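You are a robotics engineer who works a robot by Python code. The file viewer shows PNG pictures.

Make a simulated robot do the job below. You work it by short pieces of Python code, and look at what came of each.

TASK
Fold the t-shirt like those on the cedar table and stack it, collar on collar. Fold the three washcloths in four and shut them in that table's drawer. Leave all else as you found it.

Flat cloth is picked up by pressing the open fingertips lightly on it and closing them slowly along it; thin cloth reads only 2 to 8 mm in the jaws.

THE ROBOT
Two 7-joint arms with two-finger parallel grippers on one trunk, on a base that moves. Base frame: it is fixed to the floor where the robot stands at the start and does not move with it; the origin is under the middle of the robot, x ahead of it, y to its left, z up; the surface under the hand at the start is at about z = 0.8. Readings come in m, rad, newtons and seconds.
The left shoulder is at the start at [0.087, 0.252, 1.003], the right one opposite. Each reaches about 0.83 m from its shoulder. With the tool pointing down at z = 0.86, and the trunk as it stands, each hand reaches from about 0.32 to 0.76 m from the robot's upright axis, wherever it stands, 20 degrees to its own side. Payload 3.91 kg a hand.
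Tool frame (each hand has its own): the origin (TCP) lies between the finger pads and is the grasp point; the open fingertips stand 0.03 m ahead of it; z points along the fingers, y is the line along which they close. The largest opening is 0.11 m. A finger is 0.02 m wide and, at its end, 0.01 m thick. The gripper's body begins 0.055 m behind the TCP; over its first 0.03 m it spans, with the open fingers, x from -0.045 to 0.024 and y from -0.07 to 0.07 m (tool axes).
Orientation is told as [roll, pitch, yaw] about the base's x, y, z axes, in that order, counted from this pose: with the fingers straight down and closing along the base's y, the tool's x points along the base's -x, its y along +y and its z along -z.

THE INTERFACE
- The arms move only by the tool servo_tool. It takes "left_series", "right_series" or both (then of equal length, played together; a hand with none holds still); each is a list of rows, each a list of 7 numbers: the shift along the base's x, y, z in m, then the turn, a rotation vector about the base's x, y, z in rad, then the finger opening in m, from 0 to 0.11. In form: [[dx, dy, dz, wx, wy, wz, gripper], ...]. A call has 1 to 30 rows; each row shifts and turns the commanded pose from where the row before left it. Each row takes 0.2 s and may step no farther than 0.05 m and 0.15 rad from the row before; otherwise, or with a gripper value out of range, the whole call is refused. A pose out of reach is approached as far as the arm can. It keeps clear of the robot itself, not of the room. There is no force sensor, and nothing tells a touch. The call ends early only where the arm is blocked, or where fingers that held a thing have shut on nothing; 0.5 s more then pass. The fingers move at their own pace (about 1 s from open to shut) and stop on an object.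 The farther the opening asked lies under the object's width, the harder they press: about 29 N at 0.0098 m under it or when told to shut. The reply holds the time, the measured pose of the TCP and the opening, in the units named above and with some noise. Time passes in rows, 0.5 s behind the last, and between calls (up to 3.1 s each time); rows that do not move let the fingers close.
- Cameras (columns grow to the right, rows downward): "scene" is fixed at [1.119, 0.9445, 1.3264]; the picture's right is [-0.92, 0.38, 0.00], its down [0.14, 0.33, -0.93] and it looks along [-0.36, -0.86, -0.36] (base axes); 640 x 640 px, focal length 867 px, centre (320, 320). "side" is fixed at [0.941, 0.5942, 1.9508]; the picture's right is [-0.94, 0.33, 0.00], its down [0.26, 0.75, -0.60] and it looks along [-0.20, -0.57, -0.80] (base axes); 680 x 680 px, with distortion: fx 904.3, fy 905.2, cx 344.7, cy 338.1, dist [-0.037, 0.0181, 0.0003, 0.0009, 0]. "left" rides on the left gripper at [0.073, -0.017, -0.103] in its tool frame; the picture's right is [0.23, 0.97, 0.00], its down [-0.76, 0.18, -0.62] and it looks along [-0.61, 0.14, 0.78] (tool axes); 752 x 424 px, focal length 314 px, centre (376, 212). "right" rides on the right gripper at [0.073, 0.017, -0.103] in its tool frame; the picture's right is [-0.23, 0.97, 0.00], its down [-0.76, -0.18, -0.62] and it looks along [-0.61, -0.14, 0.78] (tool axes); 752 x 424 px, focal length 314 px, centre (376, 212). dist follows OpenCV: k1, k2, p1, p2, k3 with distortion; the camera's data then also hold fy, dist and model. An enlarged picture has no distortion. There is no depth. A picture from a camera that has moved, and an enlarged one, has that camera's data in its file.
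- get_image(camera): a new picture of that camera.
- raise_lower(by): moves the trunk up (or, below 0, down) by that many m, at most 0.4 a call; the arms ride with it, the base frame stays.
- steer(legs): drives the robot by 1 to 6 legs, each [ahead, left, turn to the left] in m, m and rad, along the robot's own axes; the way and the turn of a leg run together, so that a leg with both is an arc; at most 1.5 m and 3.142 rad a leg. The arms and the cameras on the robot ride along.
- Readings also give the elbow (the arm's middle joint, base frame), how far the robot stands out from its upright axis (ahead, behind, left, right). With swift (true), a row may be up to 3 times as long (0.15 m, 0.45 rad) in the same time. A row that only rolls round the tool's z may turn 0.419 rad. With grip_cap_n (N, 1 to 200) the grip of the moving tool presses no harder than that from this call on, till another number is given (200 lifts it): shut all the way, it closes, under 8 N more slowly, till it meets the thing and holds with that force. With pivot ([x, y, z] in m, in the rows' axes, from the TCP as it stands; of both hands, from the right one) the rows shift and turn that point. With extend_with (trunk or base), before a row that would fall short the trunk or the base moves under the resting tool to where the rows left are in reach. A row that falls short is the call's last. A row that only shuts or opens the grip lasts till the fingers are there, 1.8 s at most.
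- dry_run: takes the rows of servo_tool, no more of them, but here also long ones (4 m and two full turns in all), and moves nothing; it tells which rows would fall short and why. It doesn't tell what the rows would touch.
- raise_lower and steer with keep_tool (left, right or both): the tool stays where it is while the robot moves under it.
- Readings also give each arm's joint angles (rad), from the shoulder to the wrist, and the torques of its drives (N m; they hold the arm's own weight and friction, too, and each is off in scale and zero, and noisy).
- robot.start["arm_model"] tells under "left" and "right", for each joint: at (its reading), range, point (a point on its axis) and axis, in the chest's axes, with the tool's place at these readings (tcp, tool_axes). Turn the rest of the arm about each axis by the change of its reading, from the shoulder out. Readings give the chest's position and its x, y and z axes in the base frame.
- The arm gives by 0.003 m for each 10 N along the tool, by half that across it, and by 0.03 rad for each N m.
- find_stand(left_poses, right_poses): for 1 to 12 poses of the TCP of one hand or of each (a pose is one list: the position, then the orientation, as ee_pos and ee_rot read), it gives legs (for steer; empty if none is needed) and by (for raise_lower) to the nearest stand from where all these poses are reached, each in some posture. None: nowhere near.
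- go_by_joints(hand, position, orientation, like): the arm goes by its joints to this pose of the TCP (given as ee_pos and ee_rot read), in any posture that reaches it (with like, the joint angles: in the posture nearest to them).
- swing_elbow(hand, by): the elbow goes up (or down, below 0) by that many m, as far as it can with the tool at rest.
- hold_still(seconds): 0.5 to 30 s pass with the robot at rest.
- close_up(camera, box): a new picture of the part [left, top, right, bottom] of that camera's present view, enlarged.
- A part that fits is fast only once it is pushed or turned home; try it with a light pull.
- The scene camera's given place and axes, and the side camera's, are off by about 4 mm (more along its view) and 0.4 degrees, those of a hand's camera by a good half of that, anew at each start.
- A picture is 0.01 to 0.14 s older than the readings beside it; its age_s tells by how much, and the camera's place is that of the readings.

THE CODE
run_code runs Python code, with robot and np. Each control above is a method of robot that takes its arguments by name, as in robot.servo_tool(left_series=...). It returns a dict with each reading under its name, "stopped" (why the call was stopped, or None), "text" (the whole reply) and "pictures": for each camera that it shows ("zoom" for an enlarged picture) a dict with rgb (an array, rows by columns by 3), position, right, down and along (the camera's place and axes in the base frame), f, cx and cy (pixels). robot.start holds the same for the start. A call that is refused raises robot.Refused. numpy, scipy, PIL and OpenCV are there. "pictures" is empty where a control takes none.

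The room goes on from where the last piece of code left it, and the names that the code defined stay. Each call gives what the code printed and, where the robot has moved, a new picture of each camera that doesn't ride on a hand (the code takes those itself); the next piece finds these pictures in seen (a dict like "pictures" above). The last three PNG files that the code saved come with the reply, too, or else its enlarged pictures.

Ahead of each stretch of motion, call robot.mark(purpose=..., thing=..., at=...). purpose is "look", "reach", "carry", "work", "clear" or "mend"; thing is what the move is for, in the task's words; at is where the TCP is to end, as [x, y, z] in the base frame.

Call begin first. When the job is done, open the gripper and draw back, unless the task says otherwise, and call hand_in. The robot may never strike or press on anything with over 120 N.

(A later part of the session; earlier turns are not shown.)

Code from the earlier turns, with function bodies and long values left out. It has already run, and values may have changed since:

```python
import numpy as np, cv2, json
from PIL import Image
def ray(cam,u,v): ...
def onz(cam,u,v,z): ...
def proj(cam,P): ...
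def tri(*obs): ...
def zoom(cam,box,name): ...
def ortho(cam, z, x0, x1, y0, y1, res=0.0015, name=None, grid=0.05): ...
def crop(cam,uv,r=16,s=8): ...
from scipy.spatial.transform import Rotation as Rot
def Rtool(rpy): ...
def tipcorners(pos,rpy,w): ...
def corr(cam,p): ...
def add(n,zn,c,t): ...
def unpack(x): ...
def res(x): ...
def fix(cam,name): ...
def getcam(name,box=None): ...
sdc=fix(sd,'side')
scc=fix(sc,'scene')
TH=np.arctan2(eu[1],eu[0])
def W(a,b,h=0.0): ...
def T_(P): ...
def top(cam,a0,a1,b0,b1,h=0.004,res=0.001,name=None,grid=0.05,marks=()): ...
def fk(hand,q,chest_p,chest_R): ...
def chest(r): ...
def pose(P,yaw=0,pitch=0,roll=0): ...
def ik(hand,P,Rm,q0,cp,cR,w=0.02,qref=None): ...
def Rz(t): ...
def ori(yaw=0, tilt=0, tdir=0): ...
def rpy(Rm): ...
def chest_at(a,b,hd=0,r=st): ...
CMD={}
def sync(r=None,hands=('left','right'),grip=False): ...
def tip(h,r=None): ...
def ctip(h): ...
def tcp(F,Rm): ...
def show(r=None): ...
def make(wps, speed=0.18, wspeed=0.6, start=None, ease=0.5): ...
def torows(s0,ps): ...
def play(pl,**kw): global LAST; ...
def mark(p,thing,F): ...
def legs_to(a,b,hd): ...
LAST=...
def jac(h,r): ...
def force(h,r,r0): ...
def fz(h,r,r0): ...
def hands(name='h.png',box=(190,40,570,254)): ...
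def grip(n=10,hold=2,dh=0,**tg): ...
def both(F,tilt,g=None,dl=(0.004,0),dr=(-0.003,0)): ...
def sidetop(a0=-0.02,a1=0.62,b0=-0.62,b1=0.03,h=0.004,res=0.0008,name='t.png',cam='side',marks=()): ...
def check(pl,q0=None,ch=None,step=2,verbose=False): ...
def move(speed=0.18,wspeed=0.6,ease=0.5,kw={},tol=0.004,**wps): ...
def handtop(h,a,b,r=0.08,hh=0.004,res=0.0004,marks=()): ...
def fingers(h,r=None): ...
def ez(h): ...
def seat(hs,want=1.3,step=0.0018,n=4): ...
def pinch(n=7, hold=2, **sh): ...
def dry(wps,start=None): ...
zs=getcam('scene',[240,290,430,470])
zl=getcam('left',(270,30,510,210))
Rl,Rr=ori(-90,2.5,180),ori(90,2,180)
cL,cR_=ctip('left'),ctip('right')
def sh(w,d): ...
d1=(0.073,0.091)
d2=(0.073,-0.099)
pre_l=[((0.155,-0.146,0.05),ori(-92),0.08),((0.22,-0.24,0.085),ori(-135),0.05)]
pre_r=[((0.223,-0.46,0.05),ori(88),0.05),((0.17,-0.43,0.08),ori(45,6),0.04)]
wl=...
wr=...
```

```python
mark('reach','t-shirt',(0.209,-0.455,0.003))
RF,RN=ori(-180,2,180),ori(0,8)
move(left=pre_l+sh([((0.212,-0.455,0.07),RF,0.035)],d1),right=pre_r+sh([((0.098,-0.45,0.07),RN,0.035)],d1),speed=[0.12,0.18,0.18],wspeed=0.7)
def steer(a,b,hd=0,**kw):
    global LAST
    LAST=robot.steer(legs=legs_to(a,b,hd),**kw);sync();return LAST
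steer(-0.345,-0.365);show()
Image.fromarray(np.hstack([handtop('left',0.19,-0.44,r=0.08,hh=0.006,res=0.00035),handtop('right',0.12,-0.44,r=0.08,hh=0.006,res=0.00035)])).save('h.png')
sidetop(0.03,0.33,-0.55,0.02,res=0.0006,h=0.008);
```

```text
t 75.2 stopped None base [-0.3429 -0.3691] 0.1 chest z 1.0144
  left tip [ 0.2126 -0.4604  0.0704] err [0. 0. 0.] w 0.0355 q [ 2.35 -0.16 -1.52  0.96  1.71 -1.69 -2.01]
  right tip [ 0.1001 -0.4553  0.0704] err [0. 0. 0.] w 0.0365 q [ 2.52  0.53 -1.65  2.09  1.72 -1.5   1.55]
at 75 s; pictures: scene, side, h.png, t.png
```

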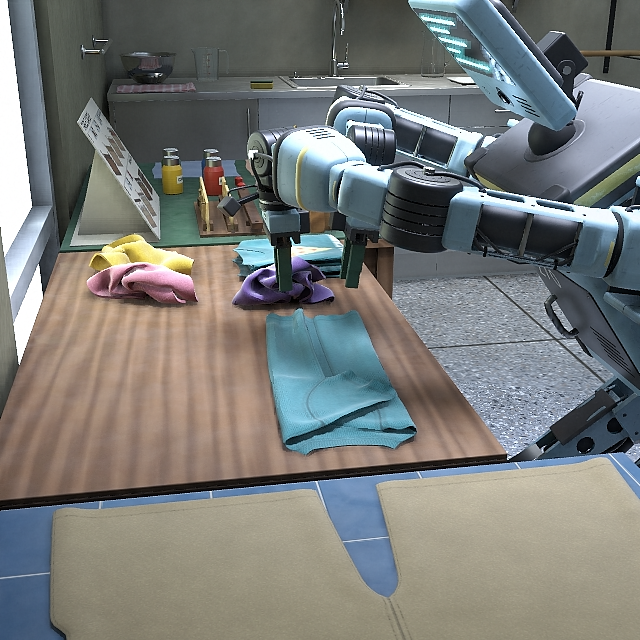

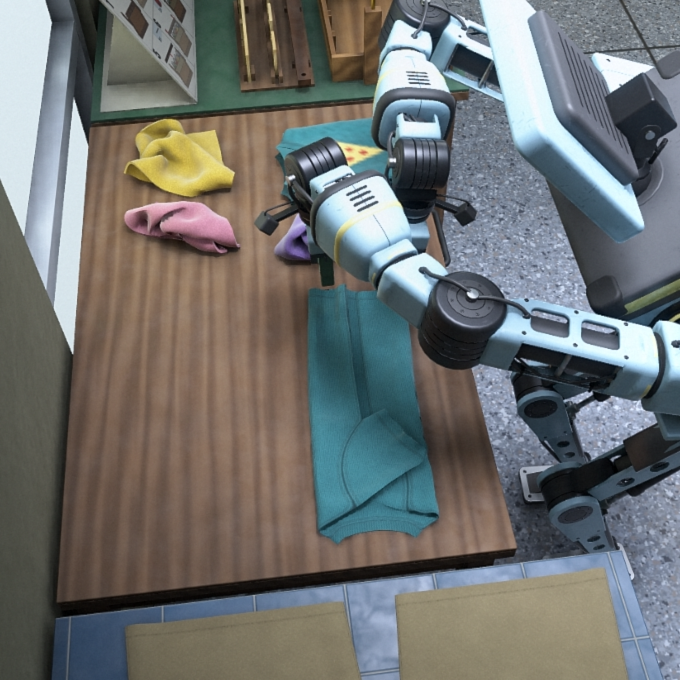

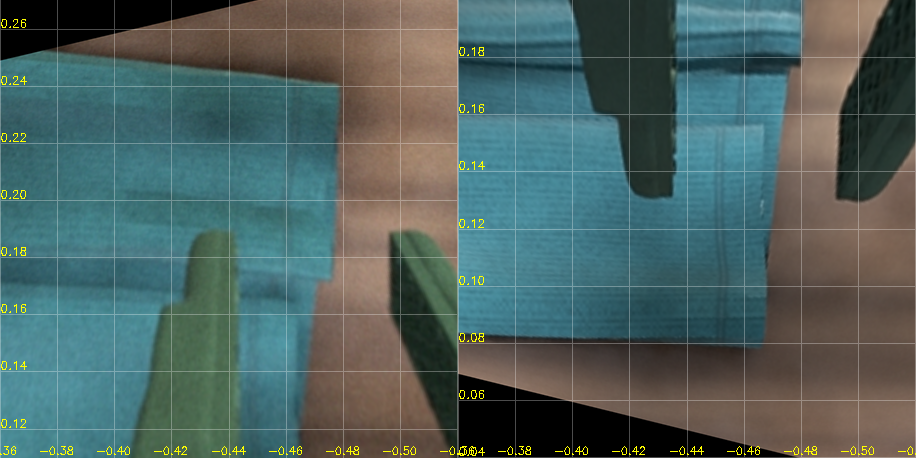

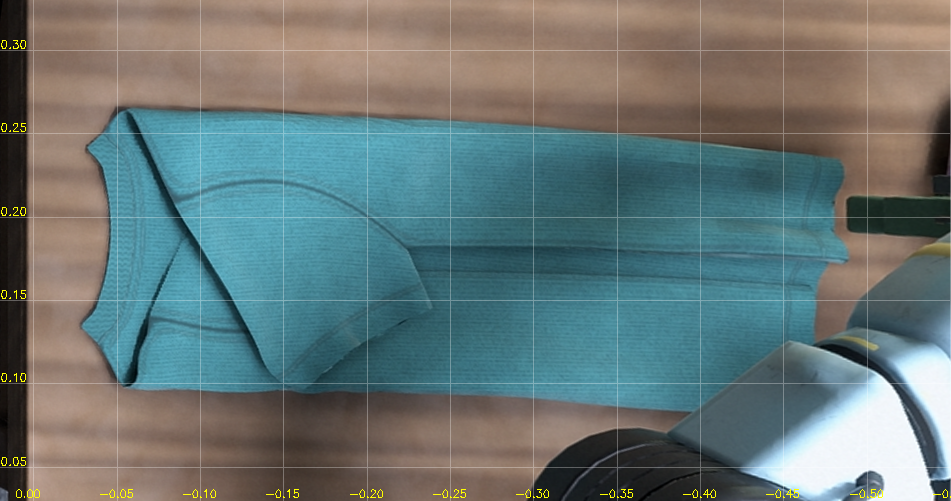

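```python
mark('reach','t-shirt',(0.219,-0.4515,0.004))
move(left=[((0.219,-0.4515,0.022),None,0.035),((0.219,-0.4515,0.003),None,None)],right=[((0.103,-0.4435,0.022),None,0.035),((0.103,-0.4435,0.003),None,None)],speed=[0.1,0.03])
if seat(['left','right']):
    pinch(left=(0,0.014),right=(0,0.014));show()
hands()
```

```text
press mm {'left': np.float64(2.7), 'right': np.float64(2.8)} {'left': np.float64(0.0057), 'right': np.float64(0.0058)}
t 79.0 stopped None base [-0.3431 -0.3694] 0.1 chest z 1.0147
  left tip [ 0.2189 -0.438   0.0057] err [-0.4 -0.1  2.7] w 0.003 q [ 2.24 -0.07 -1.58  1.08  1.65 -1.59 -1.99]
  right tip [ 0.1028 -0.4299  0.0056] err [-0.4 -0.2  2.6] w 0.007 q [ 2.41  0.44 -1.74  2.07  1.57 -1.42  1.62]
at 79 s; pictures: scene, side, h.png
```

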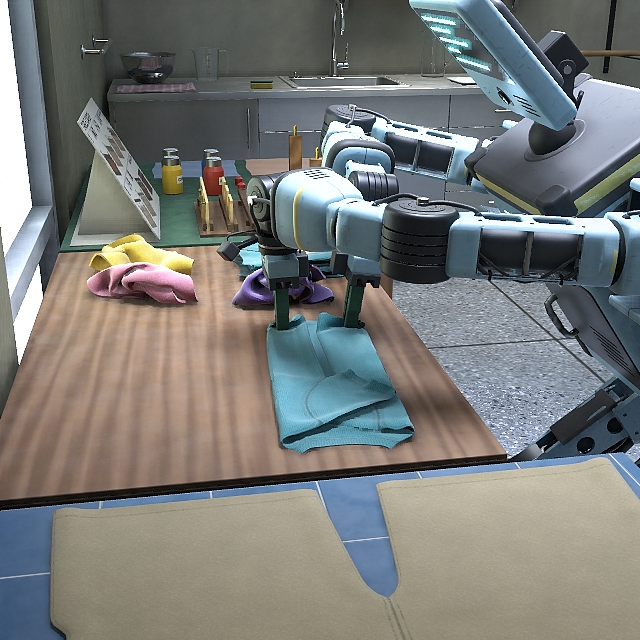

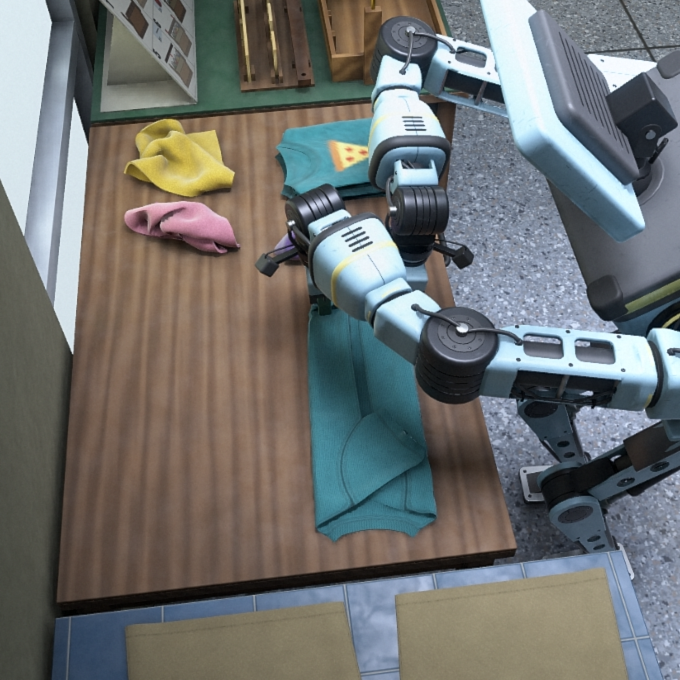

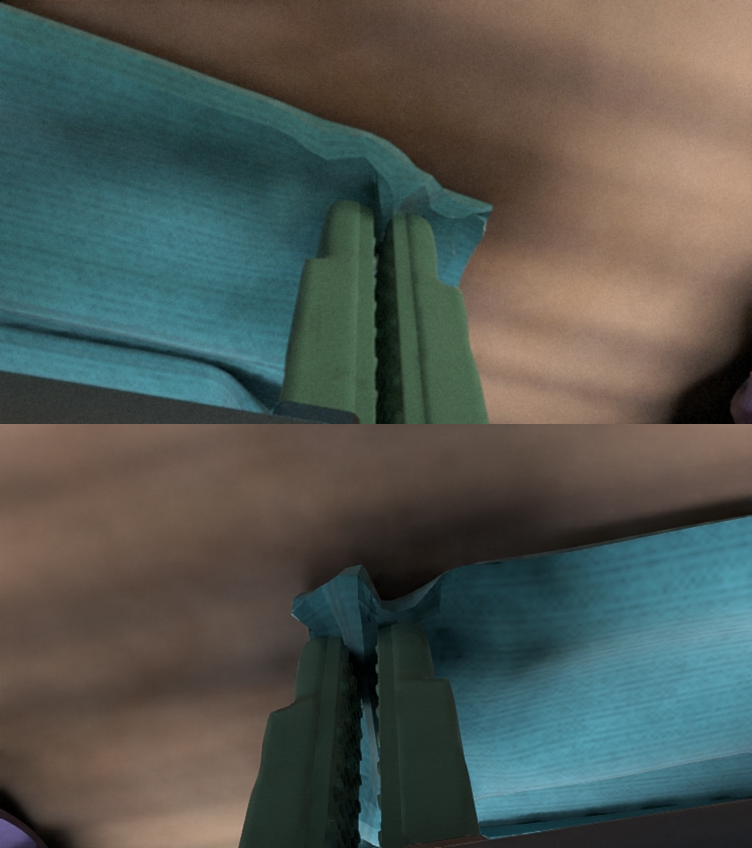

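```python
mark('work','t-shirt',(0.185,-0.088,0.02))
move(left=[((0.225,-0.42,0.035),None,None),((0.247,-0.348,0.13),None,None)],right=[((0.106,-0.415,0.035),None,None),((0.121,-0.35,0.13),None,None)],speed=0.12)
zs1=getcam('scene',[200,200,480,480])
steer(-0.345,-0.178);show()
Image.fromarray(zs1['rgb']).save('z1.png');hands(box=(0,0,752,424))
```

```text
t 84.0 stopped None base [-0.3446 -0.1677] 0.0 chest z 1.0169
  left tip [ 0.2456 -0.1537  0.1298] err [0. 0. 0.] w 0.003 q [ 2.41  0.1  -1.48  1.08  1.74 -1.8  -2.13]
  right tip [ 0.1192 -0.1556  0.1301] err [0. 0. 0.] w 0.0042 q [ 2.56  0.2  -1.56  1.73  1.81 -1.59  1.54]
at 84 s; pictures: scene, side, z1.png, h.png
```

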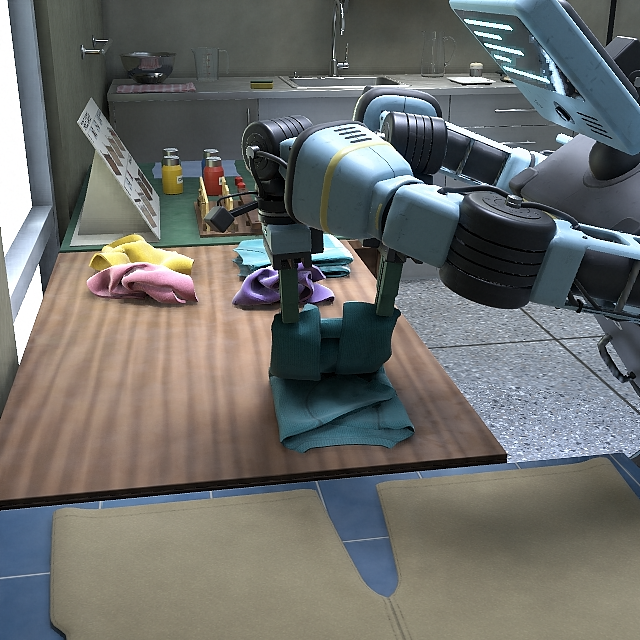

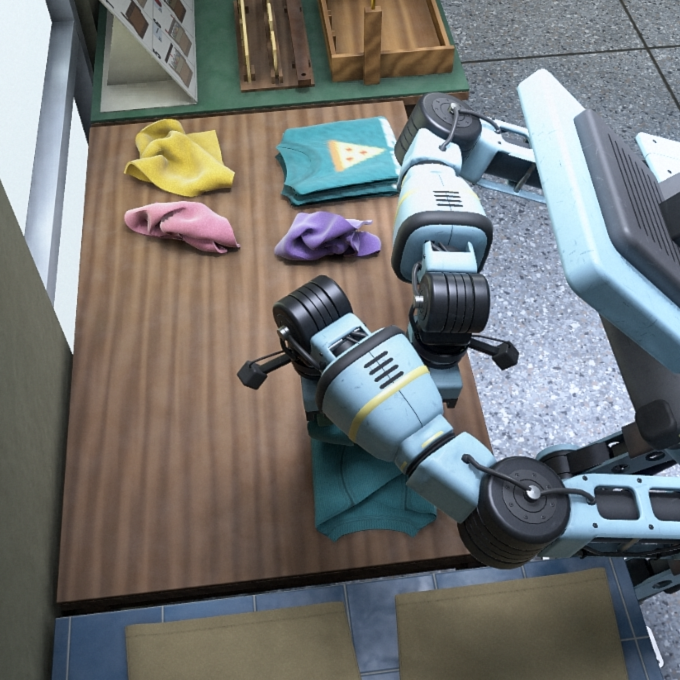

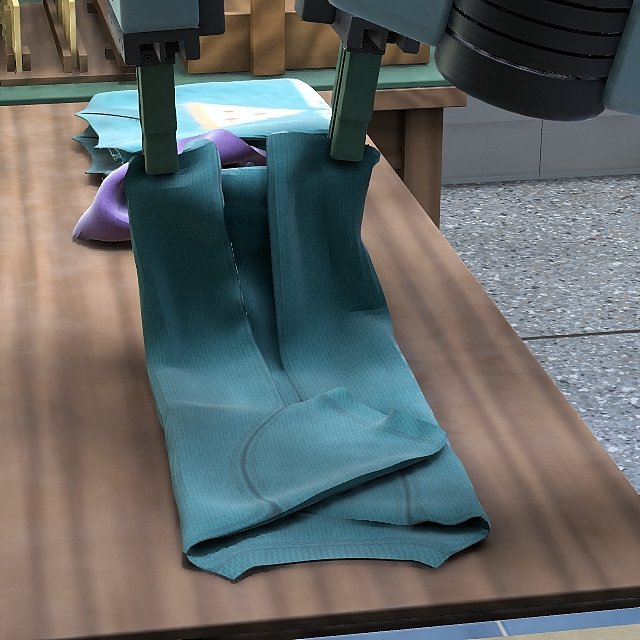

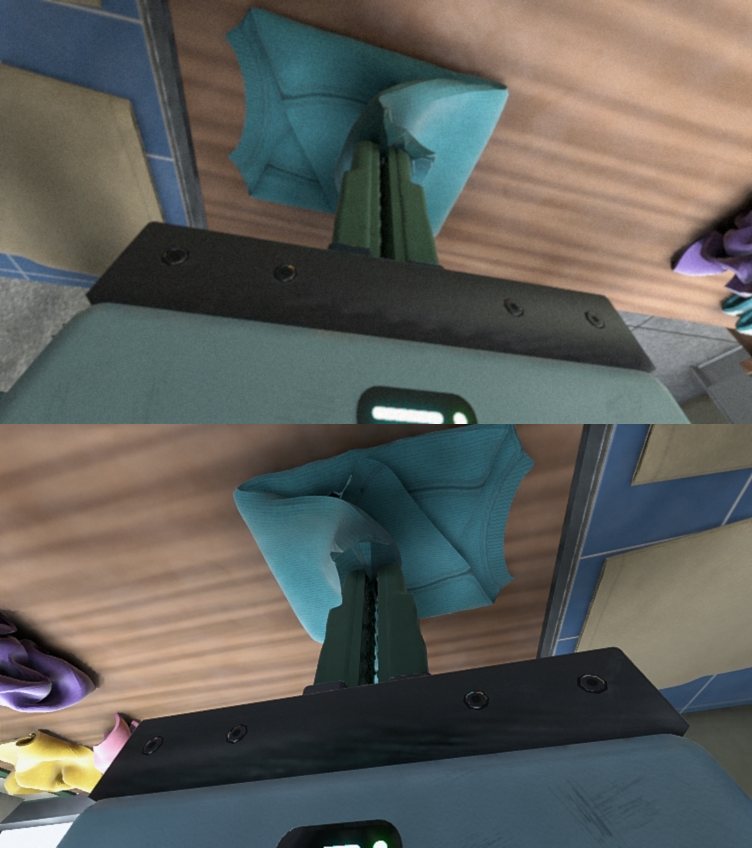

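```python
move(left=[((0.247,-0.108,0.065),None,None),((0.247,-0.084,0.02),None,None)],right=[((0.120,-0.11,0.065),None,None),((0.120,-0.086,0.02),None,None)],speed=[0.12,0.08]);show()
hands(box=(60,0,700,360))
Image.fromarray(getcam('scene',[240,340,440,480])['rgb']).save('z1.png')
Image.fromarray(np.hstack([handtop('left',0.2,-0.15,r=0.14,hh=0.01,res=0.0006),handtop('right',0.17,-0.15,r=0.14,hh=0.01,res=0.0006)])).save('t.png')
```

```text
t 86.2 stopped None base [-0.3446 -0.1675] 0.0 chest z 1.0169
  left tip [ 0.2474 -0.084   0.0204] err [ 0.3 -0.1  0.4] w 0.003 q [ 2.24  0.33 -1.54  1.34  1.63 -1.65 -2.13]
  right tip [ 0.1197 -0.0857  0.0205] err [-0.3  0.3  0.5] w 0.0042 q [ 2.4  -0.   -1.69  1.62  1.63 -1.44  1.62]
at 87 s; pictures: scene, side, h.png, z1.png, t.png
```

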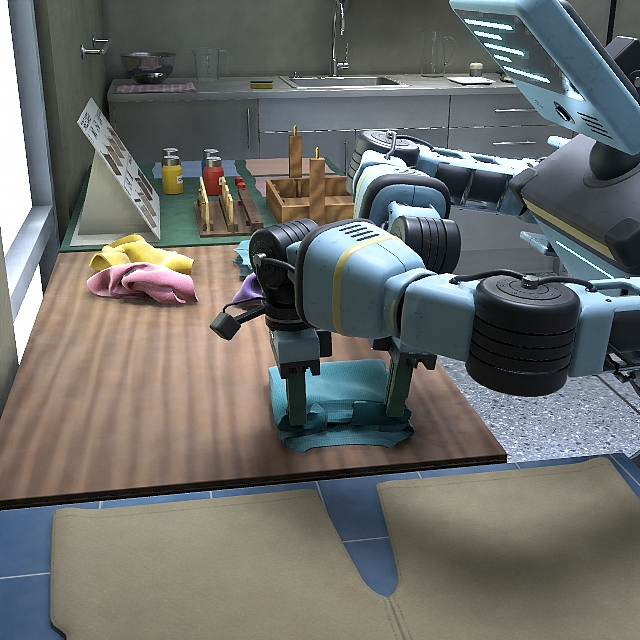

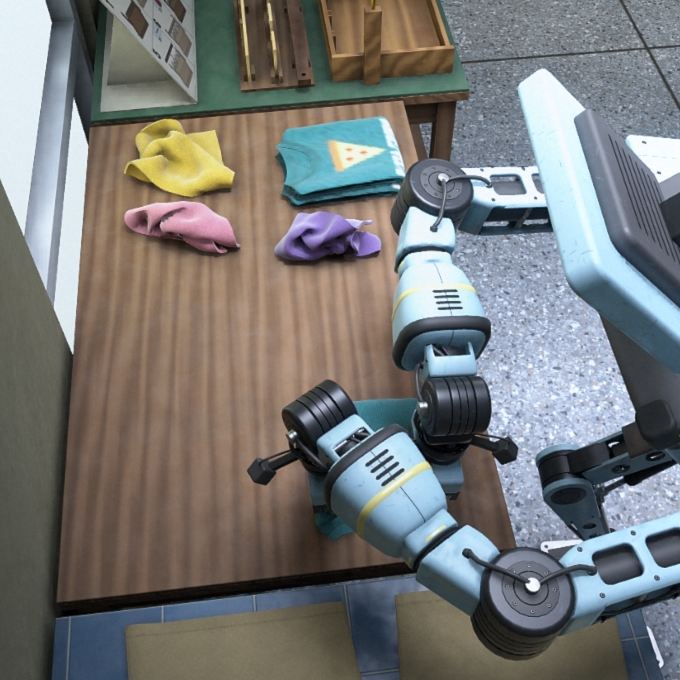

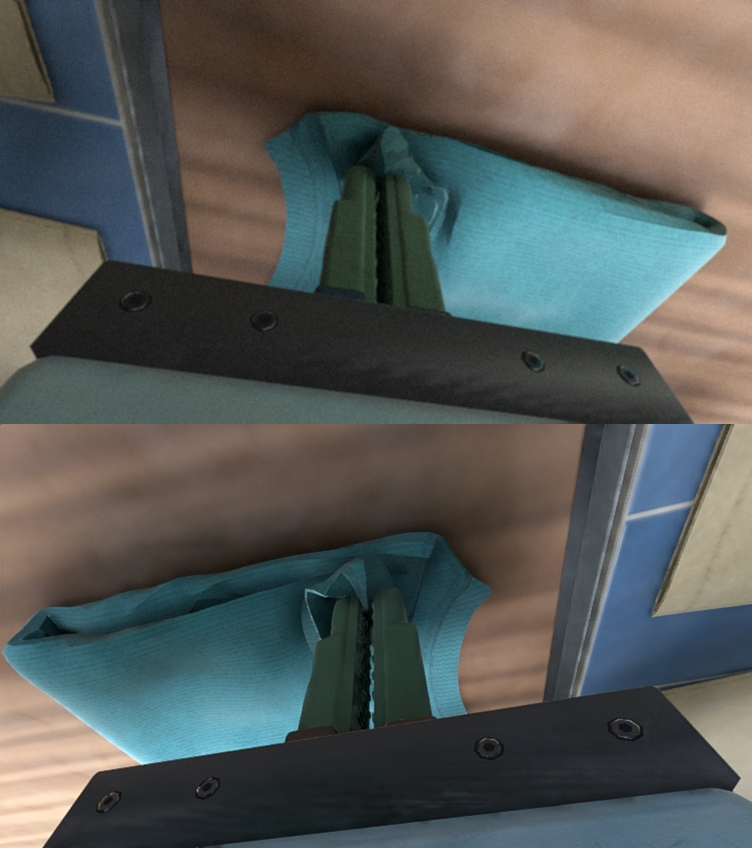

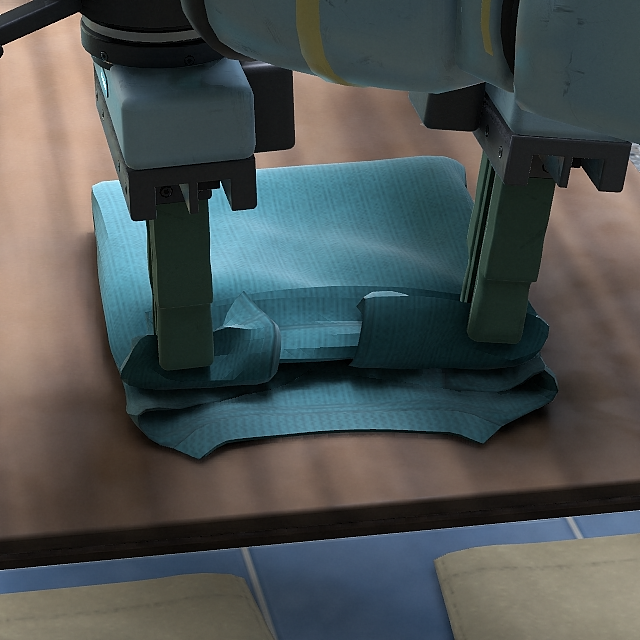

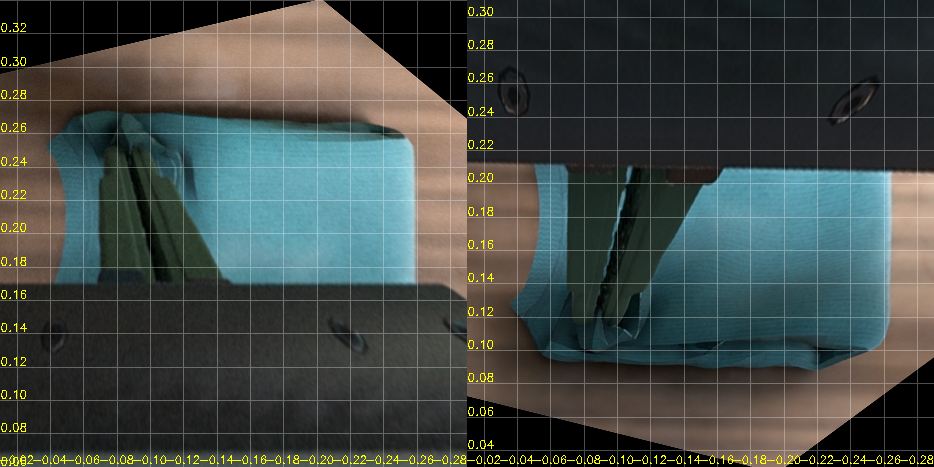

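```python
def lean(Rm,deg,tdir):
    d=TH+np.radians(tdir);ax=np.array([np.sin(d),-np.cos(d),0])
    return Rot.from_rotvec(ax*np.radians(deg)).as_matrix()@Rm
RF5,RN5=lean(RF,5,90),lean(RN,5,90)
mark('work','t-shirt',(0.185,-0.135,0.011))
move(left=[((0.247,-0.083,0.023),None,0.022),((0.247,-0.086,0.052),None,0.02),((0.245,-0.128,0.052),RF5,0.005),((0.245,-0.137,0.025),None,0.004),((0.245,-0.137,0.010),None,None)],
     right=[((0.120,-0.085,0.023),None,0.022),((0.120,-0.088,0.052),None,0.02),((0.123,-0.130,0.052),RN5,0.005),((0.123,-0.139,0.025),None,0.004),((0.123,-0.139,0.0105),None,None)],speed=[0.03,0.08,0.1,0.08,0.04],ease=0.3)
seat(['left','right'],want=1.0,step=0.0015,n=3)
hands(box=(140,30,620,300))
Image.fromarray(getcam('scene',[240,340,440,480])['rgb']).save('z1.png')
```

```text
press mm {'left': np.float64(1.6), 'right': np.float64(1.3)} {'left': np.float64(0.0116), 'right': np.float64(0.0118)}
at 90 s; pictures: scene, side, h.png, z1.png
```

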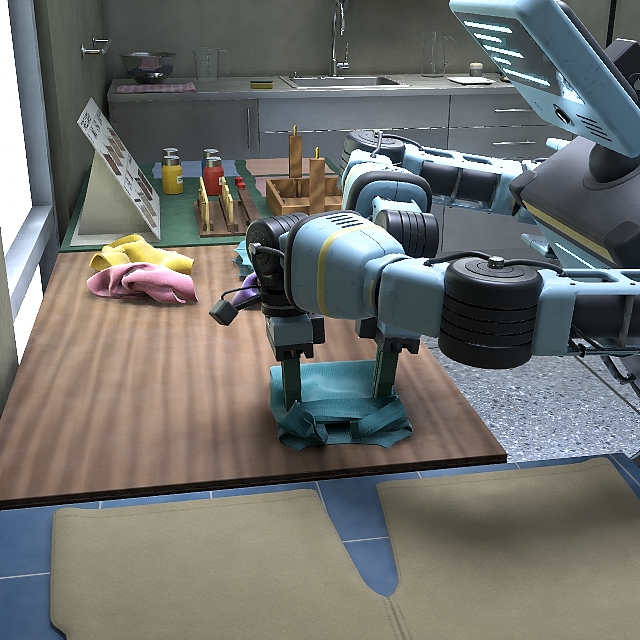

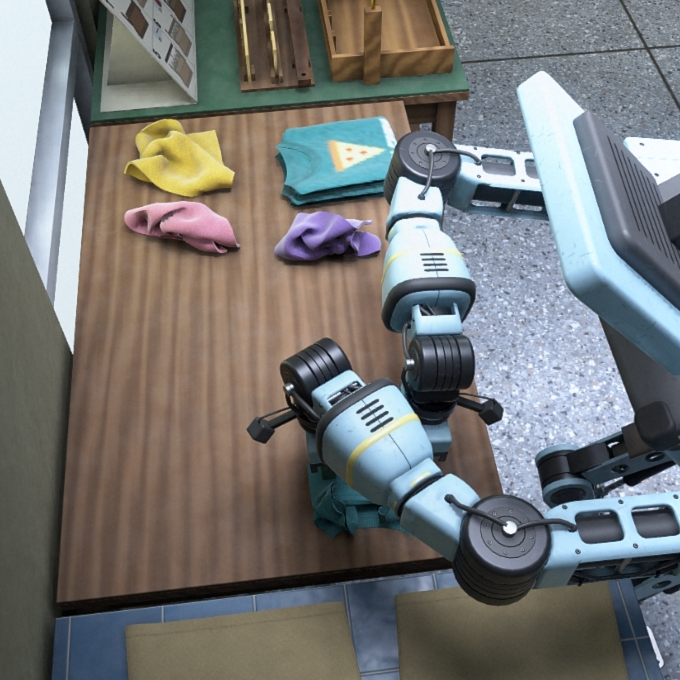

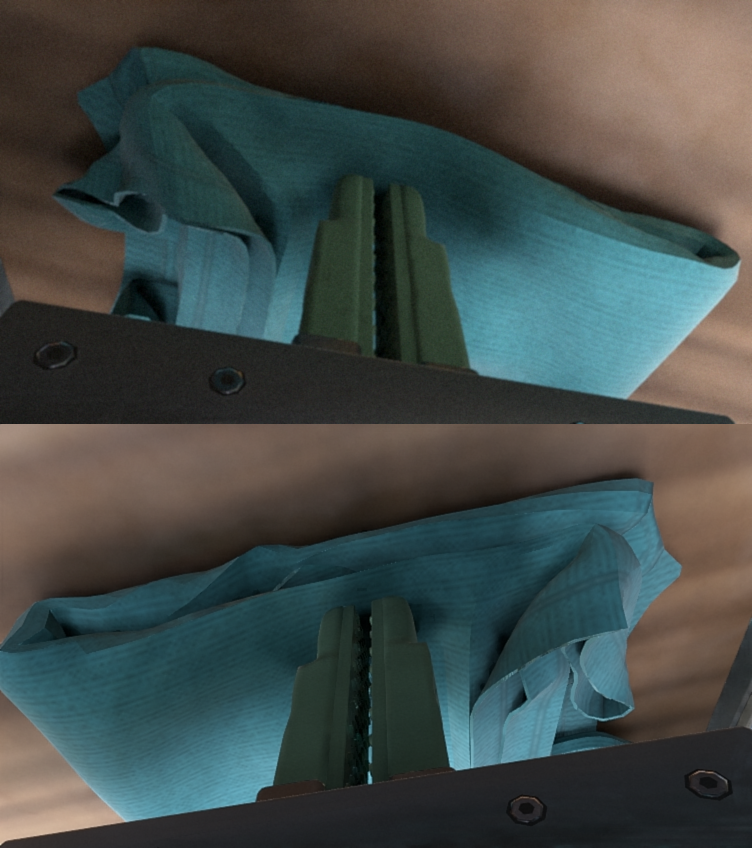

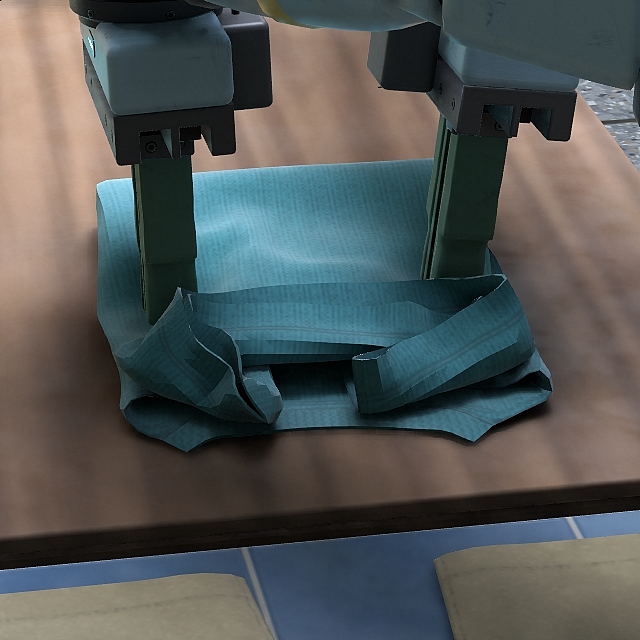

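```python
cL,cR_=ctip('left'),ctip('right')
move(left=[((cL[0],cL[1]+0.042,cL[2]+0.0032),None,0.088)],right=[((cR_[0],cR_[1]+0.042,cR_[2]+0.0032),None,0.088)],speed=0.022,ease=0.2);show()
hands(box=(140,30,620,300))
Image.fromarray(getcam('scene',[240,340,440,480])['rgb']).save('z1.png')
```

```text
t 94.4 stopped None base [-0.3446 -0.1675] 0.0 chest z 1.0162
  left tip [ 0.2451 -0.0962  0.0151] err [-0.2 -1.   1.9] w 0.0885 q [ 2.25  0.26 -1.58  1.3   1.61 -1.68 -2.1 ]
  right tip [ 0.1223 -0.0976  0.015 ] err [-0.8 -0.1  1.3] w 0.0885 q [ 2.37  0.08 -1.68  1.7   1.59 -1.39  1.62]
at 94 s; pictures: scene, side, h.png, z1.png
```

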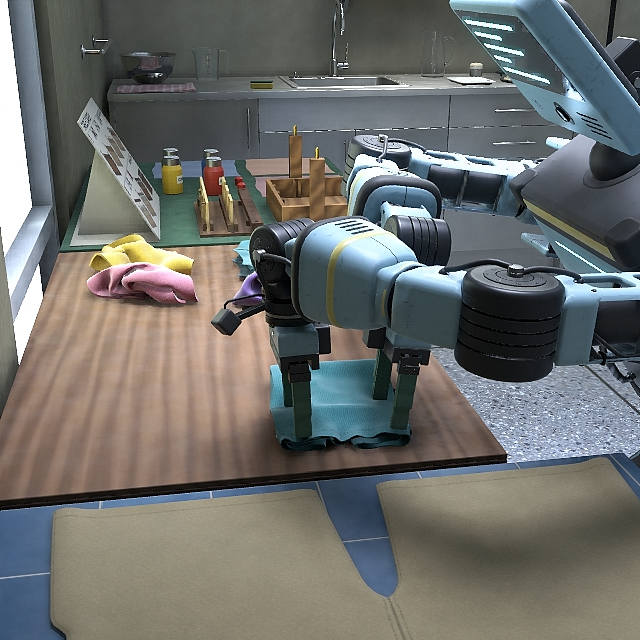

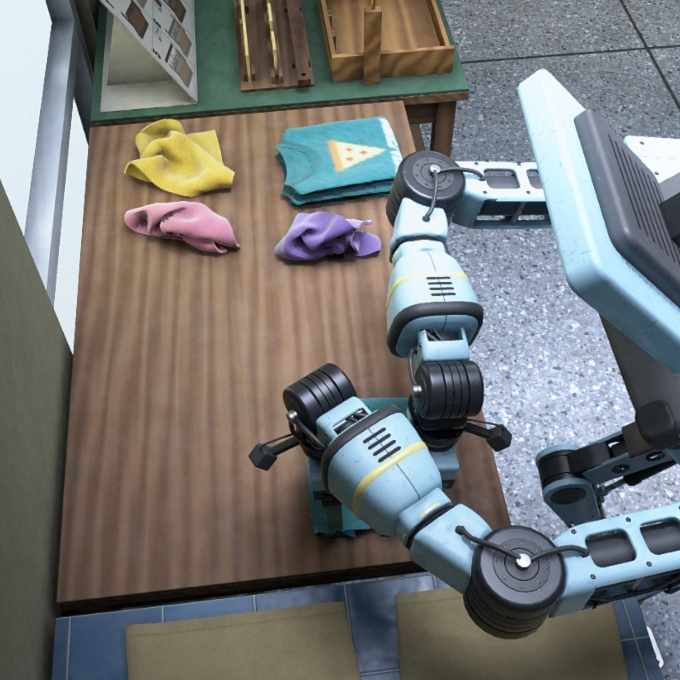

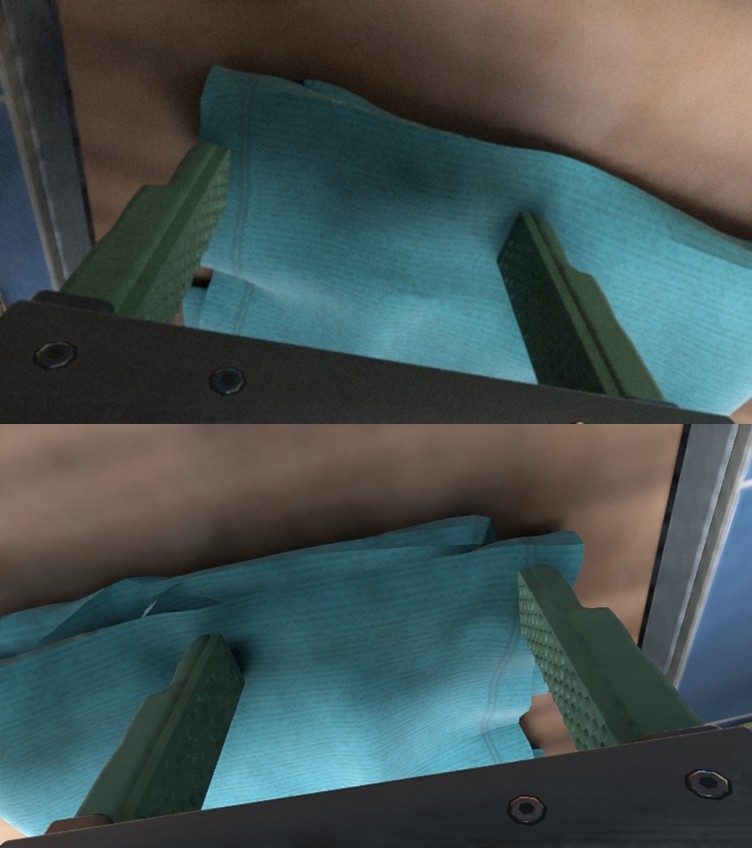

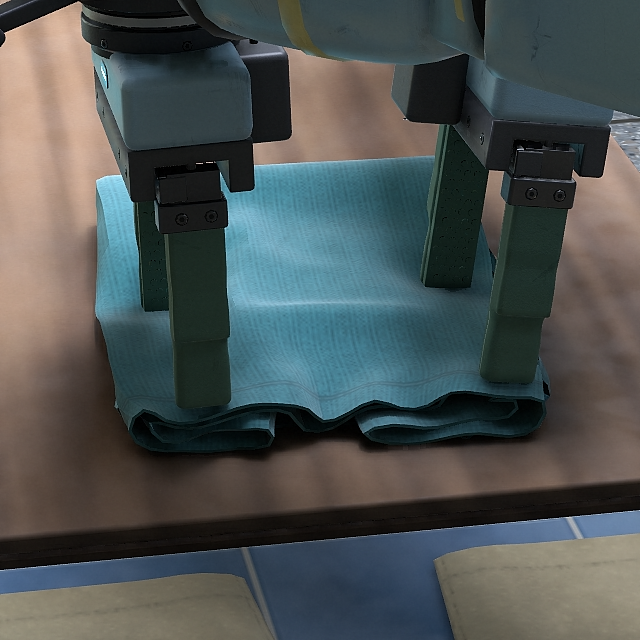

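```python
mark('reach','t-shirt',(0.185,-0.087,0.008))
RFp,RNp=lean(RF,1.5,-90),lean(ori(0,6),1.5,-90)
move(left=[((0.245,-0.095,0.03),None,0.085),((0.246,-0.087,0.028),RFp,0.063),((0.246,-0.087,0.0065),None,None)],
     right=[((0.123,-0.096,0.03),None,0.085),((0.121,-0.087,0.028),RNp,0.063),((0.121,-0.087,0.0065),None,None)],speed=[0.06,0.06,0.04],ease=0.3)
if seat(['left','right'],want=2.0,step=0.0015):
    pinch(n=11,left=(0,-0.02),right=(0,-0.02));show()
hands(box=(140,30,620,300))
Image.fromarray(getcam('scene',[240,340,440,480])['rgb']).save('z1.png')
```

```text
press mm {'left': np.float64(2.8), 'right': np.float64(1.8)} {'left': np.float64(0.0093), 'right': np.float64(0.0083)}
  press mm {'left': np.float64(2.8), 'right': np.float64(2.5)} {'left': np.float64(0.0093), 'right': np.float64(0.0075)}
t 99.7 stopped None base [-0.3446 -0.1675] 0.0 chest z 1.017
  left tip [ 0.2456 -0.1052  0.0101] err [-0.1  2.   3.6] w 0.0114 q [ 2.22  0.3  -1.55  1.32  1.64 -1.6  -2.12]
  right tip [ 0.121  -0.1059  0.0086] err [0.1 1.  3.6] w 0.0118 q [ 2.38  0.04 -1.71  1.64  1.65 -1.45  1.58]
at 100 s; pictures: scene, side, h.png, z1.png
```

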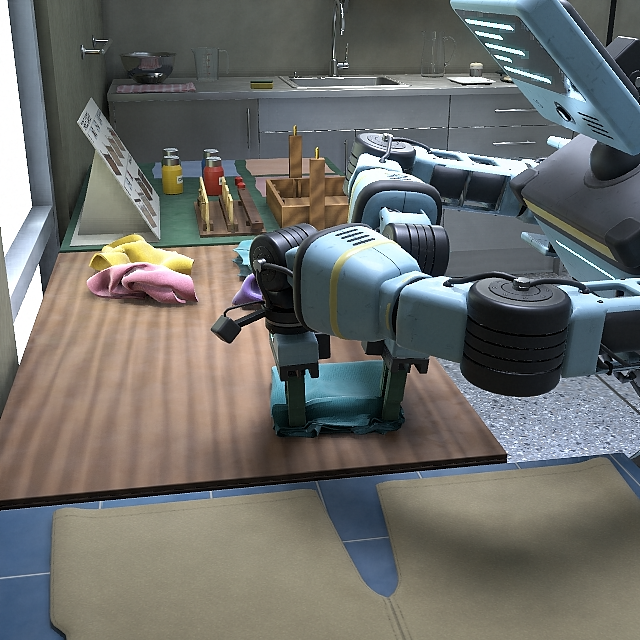

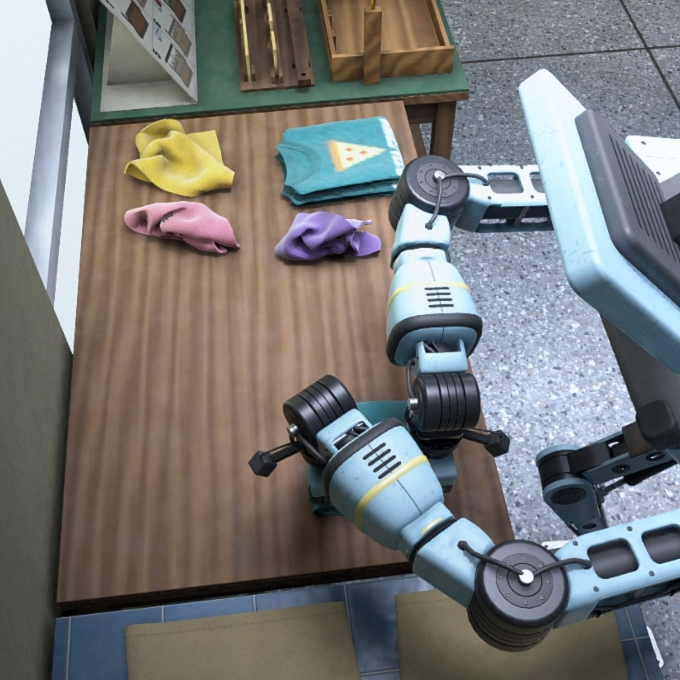

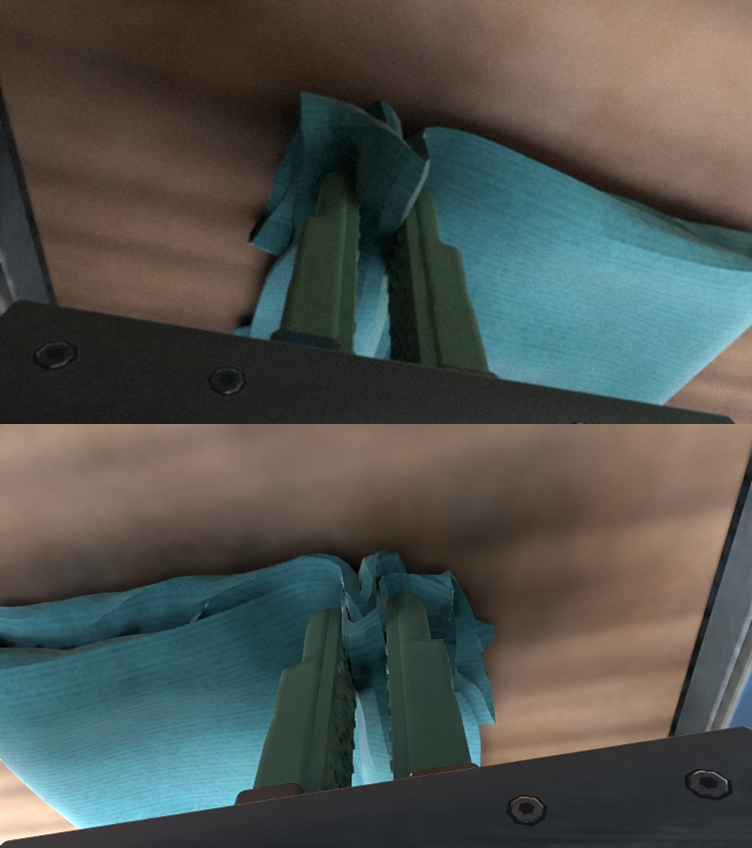

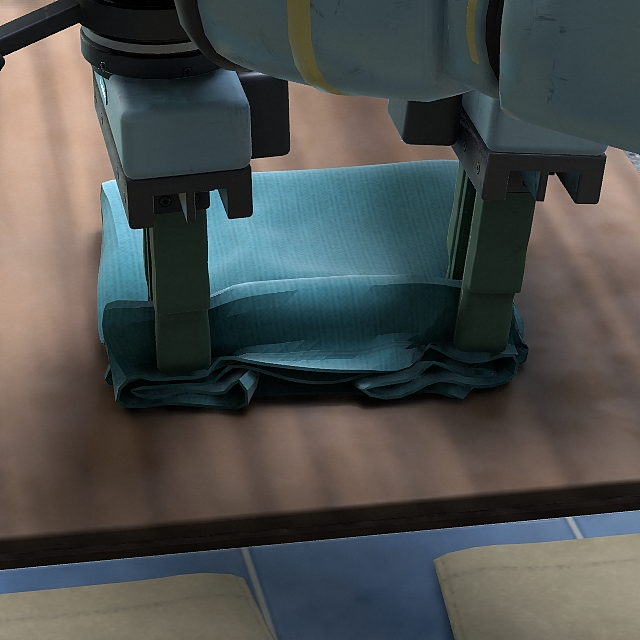

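```python
def rigid(path,base=None):
    # path: [(centre(a,b,h), yaw deg, lean deg, lean dir)], both hands as one body
    base=base or {h:(ctip(h),CMD[h][1]) for h in CMD};c0=np.mean([v[0] for v in base.values()],0);out={h:[] for h in base}
    for c,yw,tl,td in path:
        for h,(F,Rm) in base.items():
            d=F-c0;d[2]=0
            out[h].append((np.array(c)+Rz(np.radians(yw))@d,lean(Rz(np.radians(yw))@Rm,tl,td),None))
    return out
B0={h:(ctip(h),CMD[h][1]) for h in CMD}
mark('carry','t-shirt',(0.18,-0.767,0.055))
move(**rigid([((0.184,-0.11,0.03),0,0,0),((0.186,-0.135,0.10),0,0,0)],B0),speed=0.1);show()
hands(box=(140,30,620,300))
Image.fromarray(getcam('scene',[220,280,440,480])['rgb']).save('z1.png')
```

```text
t 102.2 stopped None base [-0.3446 -0.1674] 0.0 chest z 1.0169
  left tip [ 0.2491 -0.1347  0.1   ] err [0.6 0.  0. ] w 0.011 q [ 2.35  0.18 -1.46  1.17  1.7  -1.75 -2.13]
  right tip [ 0.1239 -0.1348  0.0999] err [ 0.5  0.1 -0.1] w 0.0116 q [ 2.51  0.12 -1.6   1.65  1.79 -1.58  1.52]
at 103 s; pictures: scene, side, h.png, z1.png
```

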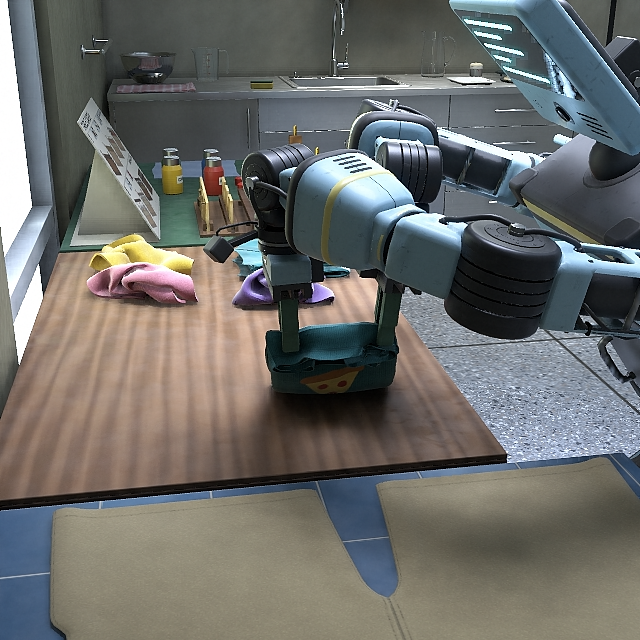

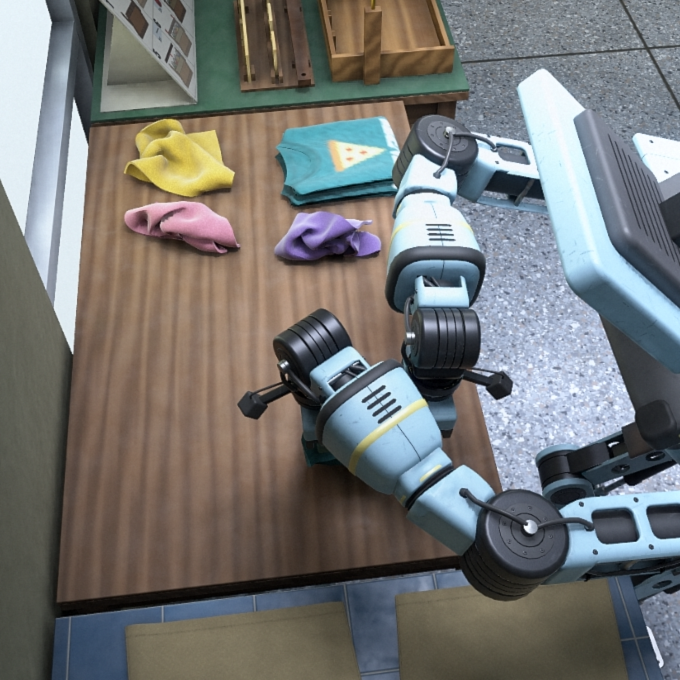

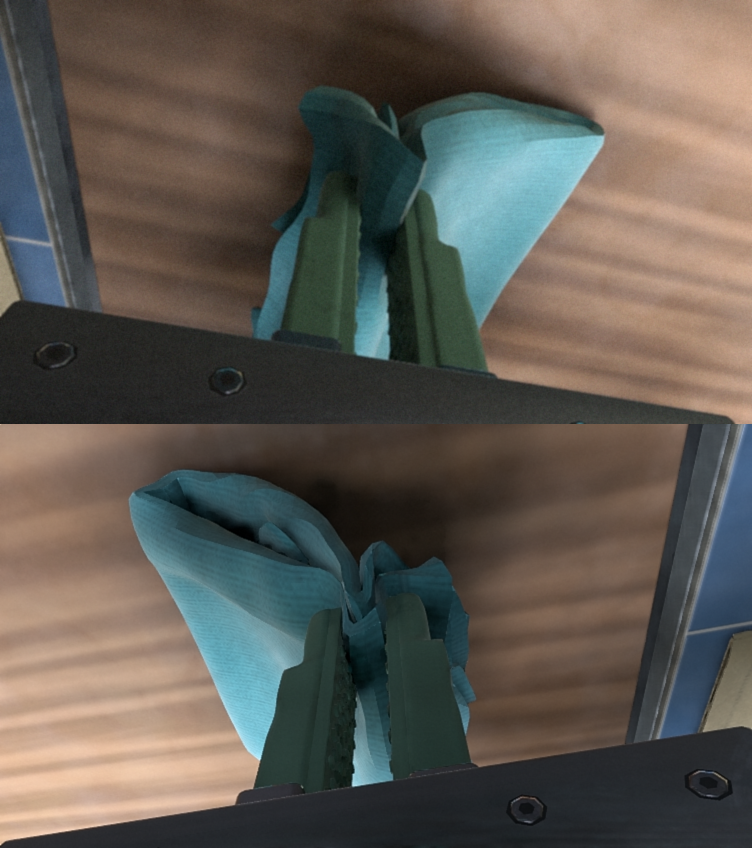

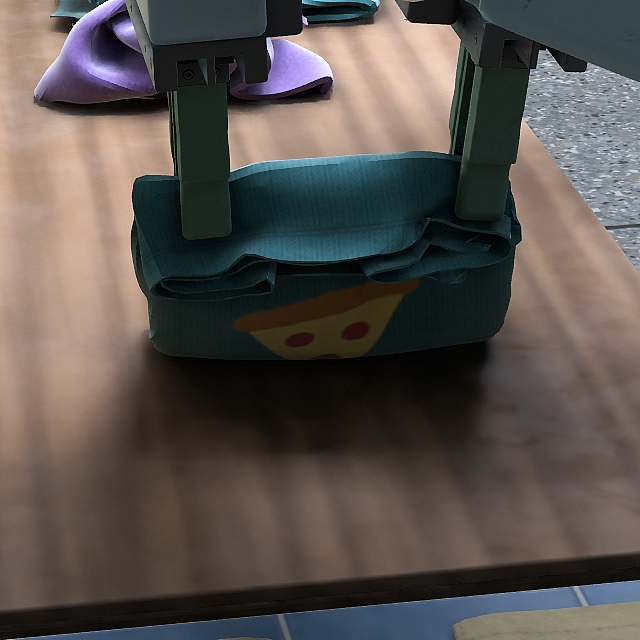

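```python
for n,o in dict(postTop=((sdc,373,9),(scc,317,158)),postBase=((sdc,372,83),(scc,317,232)),boxNear=((sdc,454,47),(scc,388,203)),boxFar=((sdc,329,57),(scc,282,206)),greenCorner=((sdc,466,91),(scc,404,236))).items():
    P,e=tri(*o);print(n,T_(P),e)
def elbows(pl,ch=None,q0=None,h='right',step=3):
    ch=ch or chest(LAST);q=np.array(q0 if q0 is not None else LAST[h+'_joint angles']);E=[]
    for P,Rm,g in pl[h][::step]+pl[h][-1:]:
        qr=0.9*q+0.1*np.array([2.3,0.6,-1.6,1.5,1.5,-1.4,q[6]]);q=ik(h,P,Rm,q,*ch,qref=qr)[0];E.append(T_(fk(h,q,*ch)[2][3]))
    return np.array(E)
carry=[((0.175,-0.17,0.19),30,0,0),((0.13,-0.215,0.235),65,5,180),((0.09,-0.235,0.235),96,15,186)]
dS=np.array([0.36-0.3446,0.70-0.1675,0])   # new stand (-0.36,-0.70) seen from the present one
lay=[((0.07,-0.78,0.19),96,22,186),((0.12,-0.774,0.125),96,28,186),((0.185,-0.767,0.058),96,32,186)]
w=rigid(carry+[(np.array(c)+dS,*r) for c,*r in lay],B0)
pl=make(w);check(pl,verbose=True);print(elbows(pl)-dS)
dry(w);
```

```text
postTop [ 0.0542 -1.0152  0.1718] [0.0004, 0.0004]
postBase [ 0.0534 -1.0139  0.0041] [0.001, 0.001]
boxNear [-0.1152 -1.0345  0.0598] [0.0002, 0.0002]
boxFar [ 0.1348 -1.0261  0.0648] [0.0027, 0.0027]
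greenCorner [-0.1356 -0.9717 -0.0023] [0.0025, 0.0025]
left 23 rows; worst err 0.0000 margin 0.11 (j6) lowest elbow 0.23 end [ 2.25  0.01 -1.55  0.83  2.07 -1.9  -0.54]
right 23 rows; worst err 0.0000 margin 0.02 (j6) lowest elbow 0.23 end [ 2.25  0.27 -1.56  0.99  2.03 -1.99 -0.83]
[[ 0.0415 -0.9708  0.3122]
 [ 0.0308 -1.0117  0.3287]
 [ 0.0199 -1.0521  0.3303]
 [ 0.0107 -1.0834  0.3234]
 [ 0.0133 -1.0914  0.3069]
 [ 0.0089 -1.0989  0.3091]
 [ 0.0306 -1.0821  0.254 ]
 [ 0.0511 -1.0248  0.2284]
 [ 0.0526 -1.0179  0.2276]]
Traceback (most recent call last):
  File "code42", line 14, in <module>
    dry(w);
    ~~~^^^
  File "code27", line 5, in dry
    kw[h+'_series']=torows(start[h],[(tcp(F,Rm),Rm,g) for F,Rm,g in w])
                    ~~~~~~^^^^^^^^^^^^^^^^^^^^^^^^^^^^^^^^^^^^^^^^^^^^^
  File "code12", line 47, in torows
    rows.append([*map(float,P-p),*map(float,Rot.from_matrix(Q@Rm.T).as_rotvec()),float(np.clip(g,0,0.11))]);p,Rm=P,Q
                                                                                       ~~~~~~~^^^^^^^^^^
TypeError: '>=' not supported between instances of 'NoneType' and 'int'
at 103 s; pictures: none, as the robot has not moved
```

```python
def dry(wps,start=None):
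    start=start or CMD;kw={}
    for h,w in wps.items():
        g=start[h][2];ps=[]
        for F,Rm,gg in w:
            g=g if gg is None else gg;ps.append((tcp(F,Rm),Rm,g))
        kw[h+'_series']=torows(start[h],ps)
    d=robot.dry_run(**kw);print(d['text'].split('\nat ')[0]);return d
LAST=robot.raise_lower(by=0.10);sync();show();print(LAST['chest position'],LAST['chest axes'],T_(LAST['right_elbow']))
carry=[((0.17,-0.18,0.225),35,0,0),((0.135,-0.215,0.235),68,6,180),((0.09,-0.235,0.235),96,15,186)]
lay=[((0.07,-0.78,0.19),96,22,186),((0.12,-0.774,0.125),96,25,186),((0.185,-0.767,0.058),96,25,186)]
dS=np.array([0.34-0.3446,0.70-0.1675,0])
w=rigid(carry+[(np.array(c)+dS,*r) for c,*r in lay],B0)
pl=make(w);check(pl,verbose=True);print(elbows(pl)-dS)
dry(w);
Image.fromarray(getcam('scene',[220,200,440,440])['rgb']).save('z1.png')
```

```text
t 104.9 stopped None base [-0.3445 -0.1675] 0.0 chest z 1.1101
  left tip [ 0.2485 -0.1355  0.1985] err [0. 0. 0.] w 0.011 q [ 2.03  0.06 -1.02  1.06  1.27 -2.01 -2.22]
  right tip [ 0.1237 -0.1351  0.1995] err [0. 0. 0.] w 0.0116 q [ 2.08  0.06 -1.21  1.59  1.46 -1.95  1.48]
[0.2325, 0.0846, 1.1101] [[0.8471, -0.1898, -0.4964], [0.2187, 0.9758, 0.0], [0.4844, -0.1086, 0.8681]] [ 0.0585 -0.4154  0.3092]
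left 24 rows; worst err 0.0000 margin 0.02 (j6) lowest elbow 0.26 end [ 1.97  0.09 -1.49  1.04  1.81 -1.74 -0.47]
right 24 rows; worst err 0.0000 margin 0.07 (j6) lowest elbow 0.26 end [ 1.96  0.36 -1.47  1.19  1.79 -1.81 -0.79]
[[ 0.0631 -0.955   0.3185]
 [ 0.0594 -1.0012  0.3275]
 [ 0.0499 -1.0458  0.331 ]
 [ 0.0387 -1.0793  0.3284]
 [ 0.0325 -1.0949  0.3234]
 [ 0.0311 -1.0985  0.3184]
 [ 0.0261 -1.1078  0.2769]
 [ 0.0429 -1.0627  0.2564]
 [ 0.0479 -1.0456  0.2545]]
every row is in reach
at 105 s; pictures: scene, side, z1.png
```

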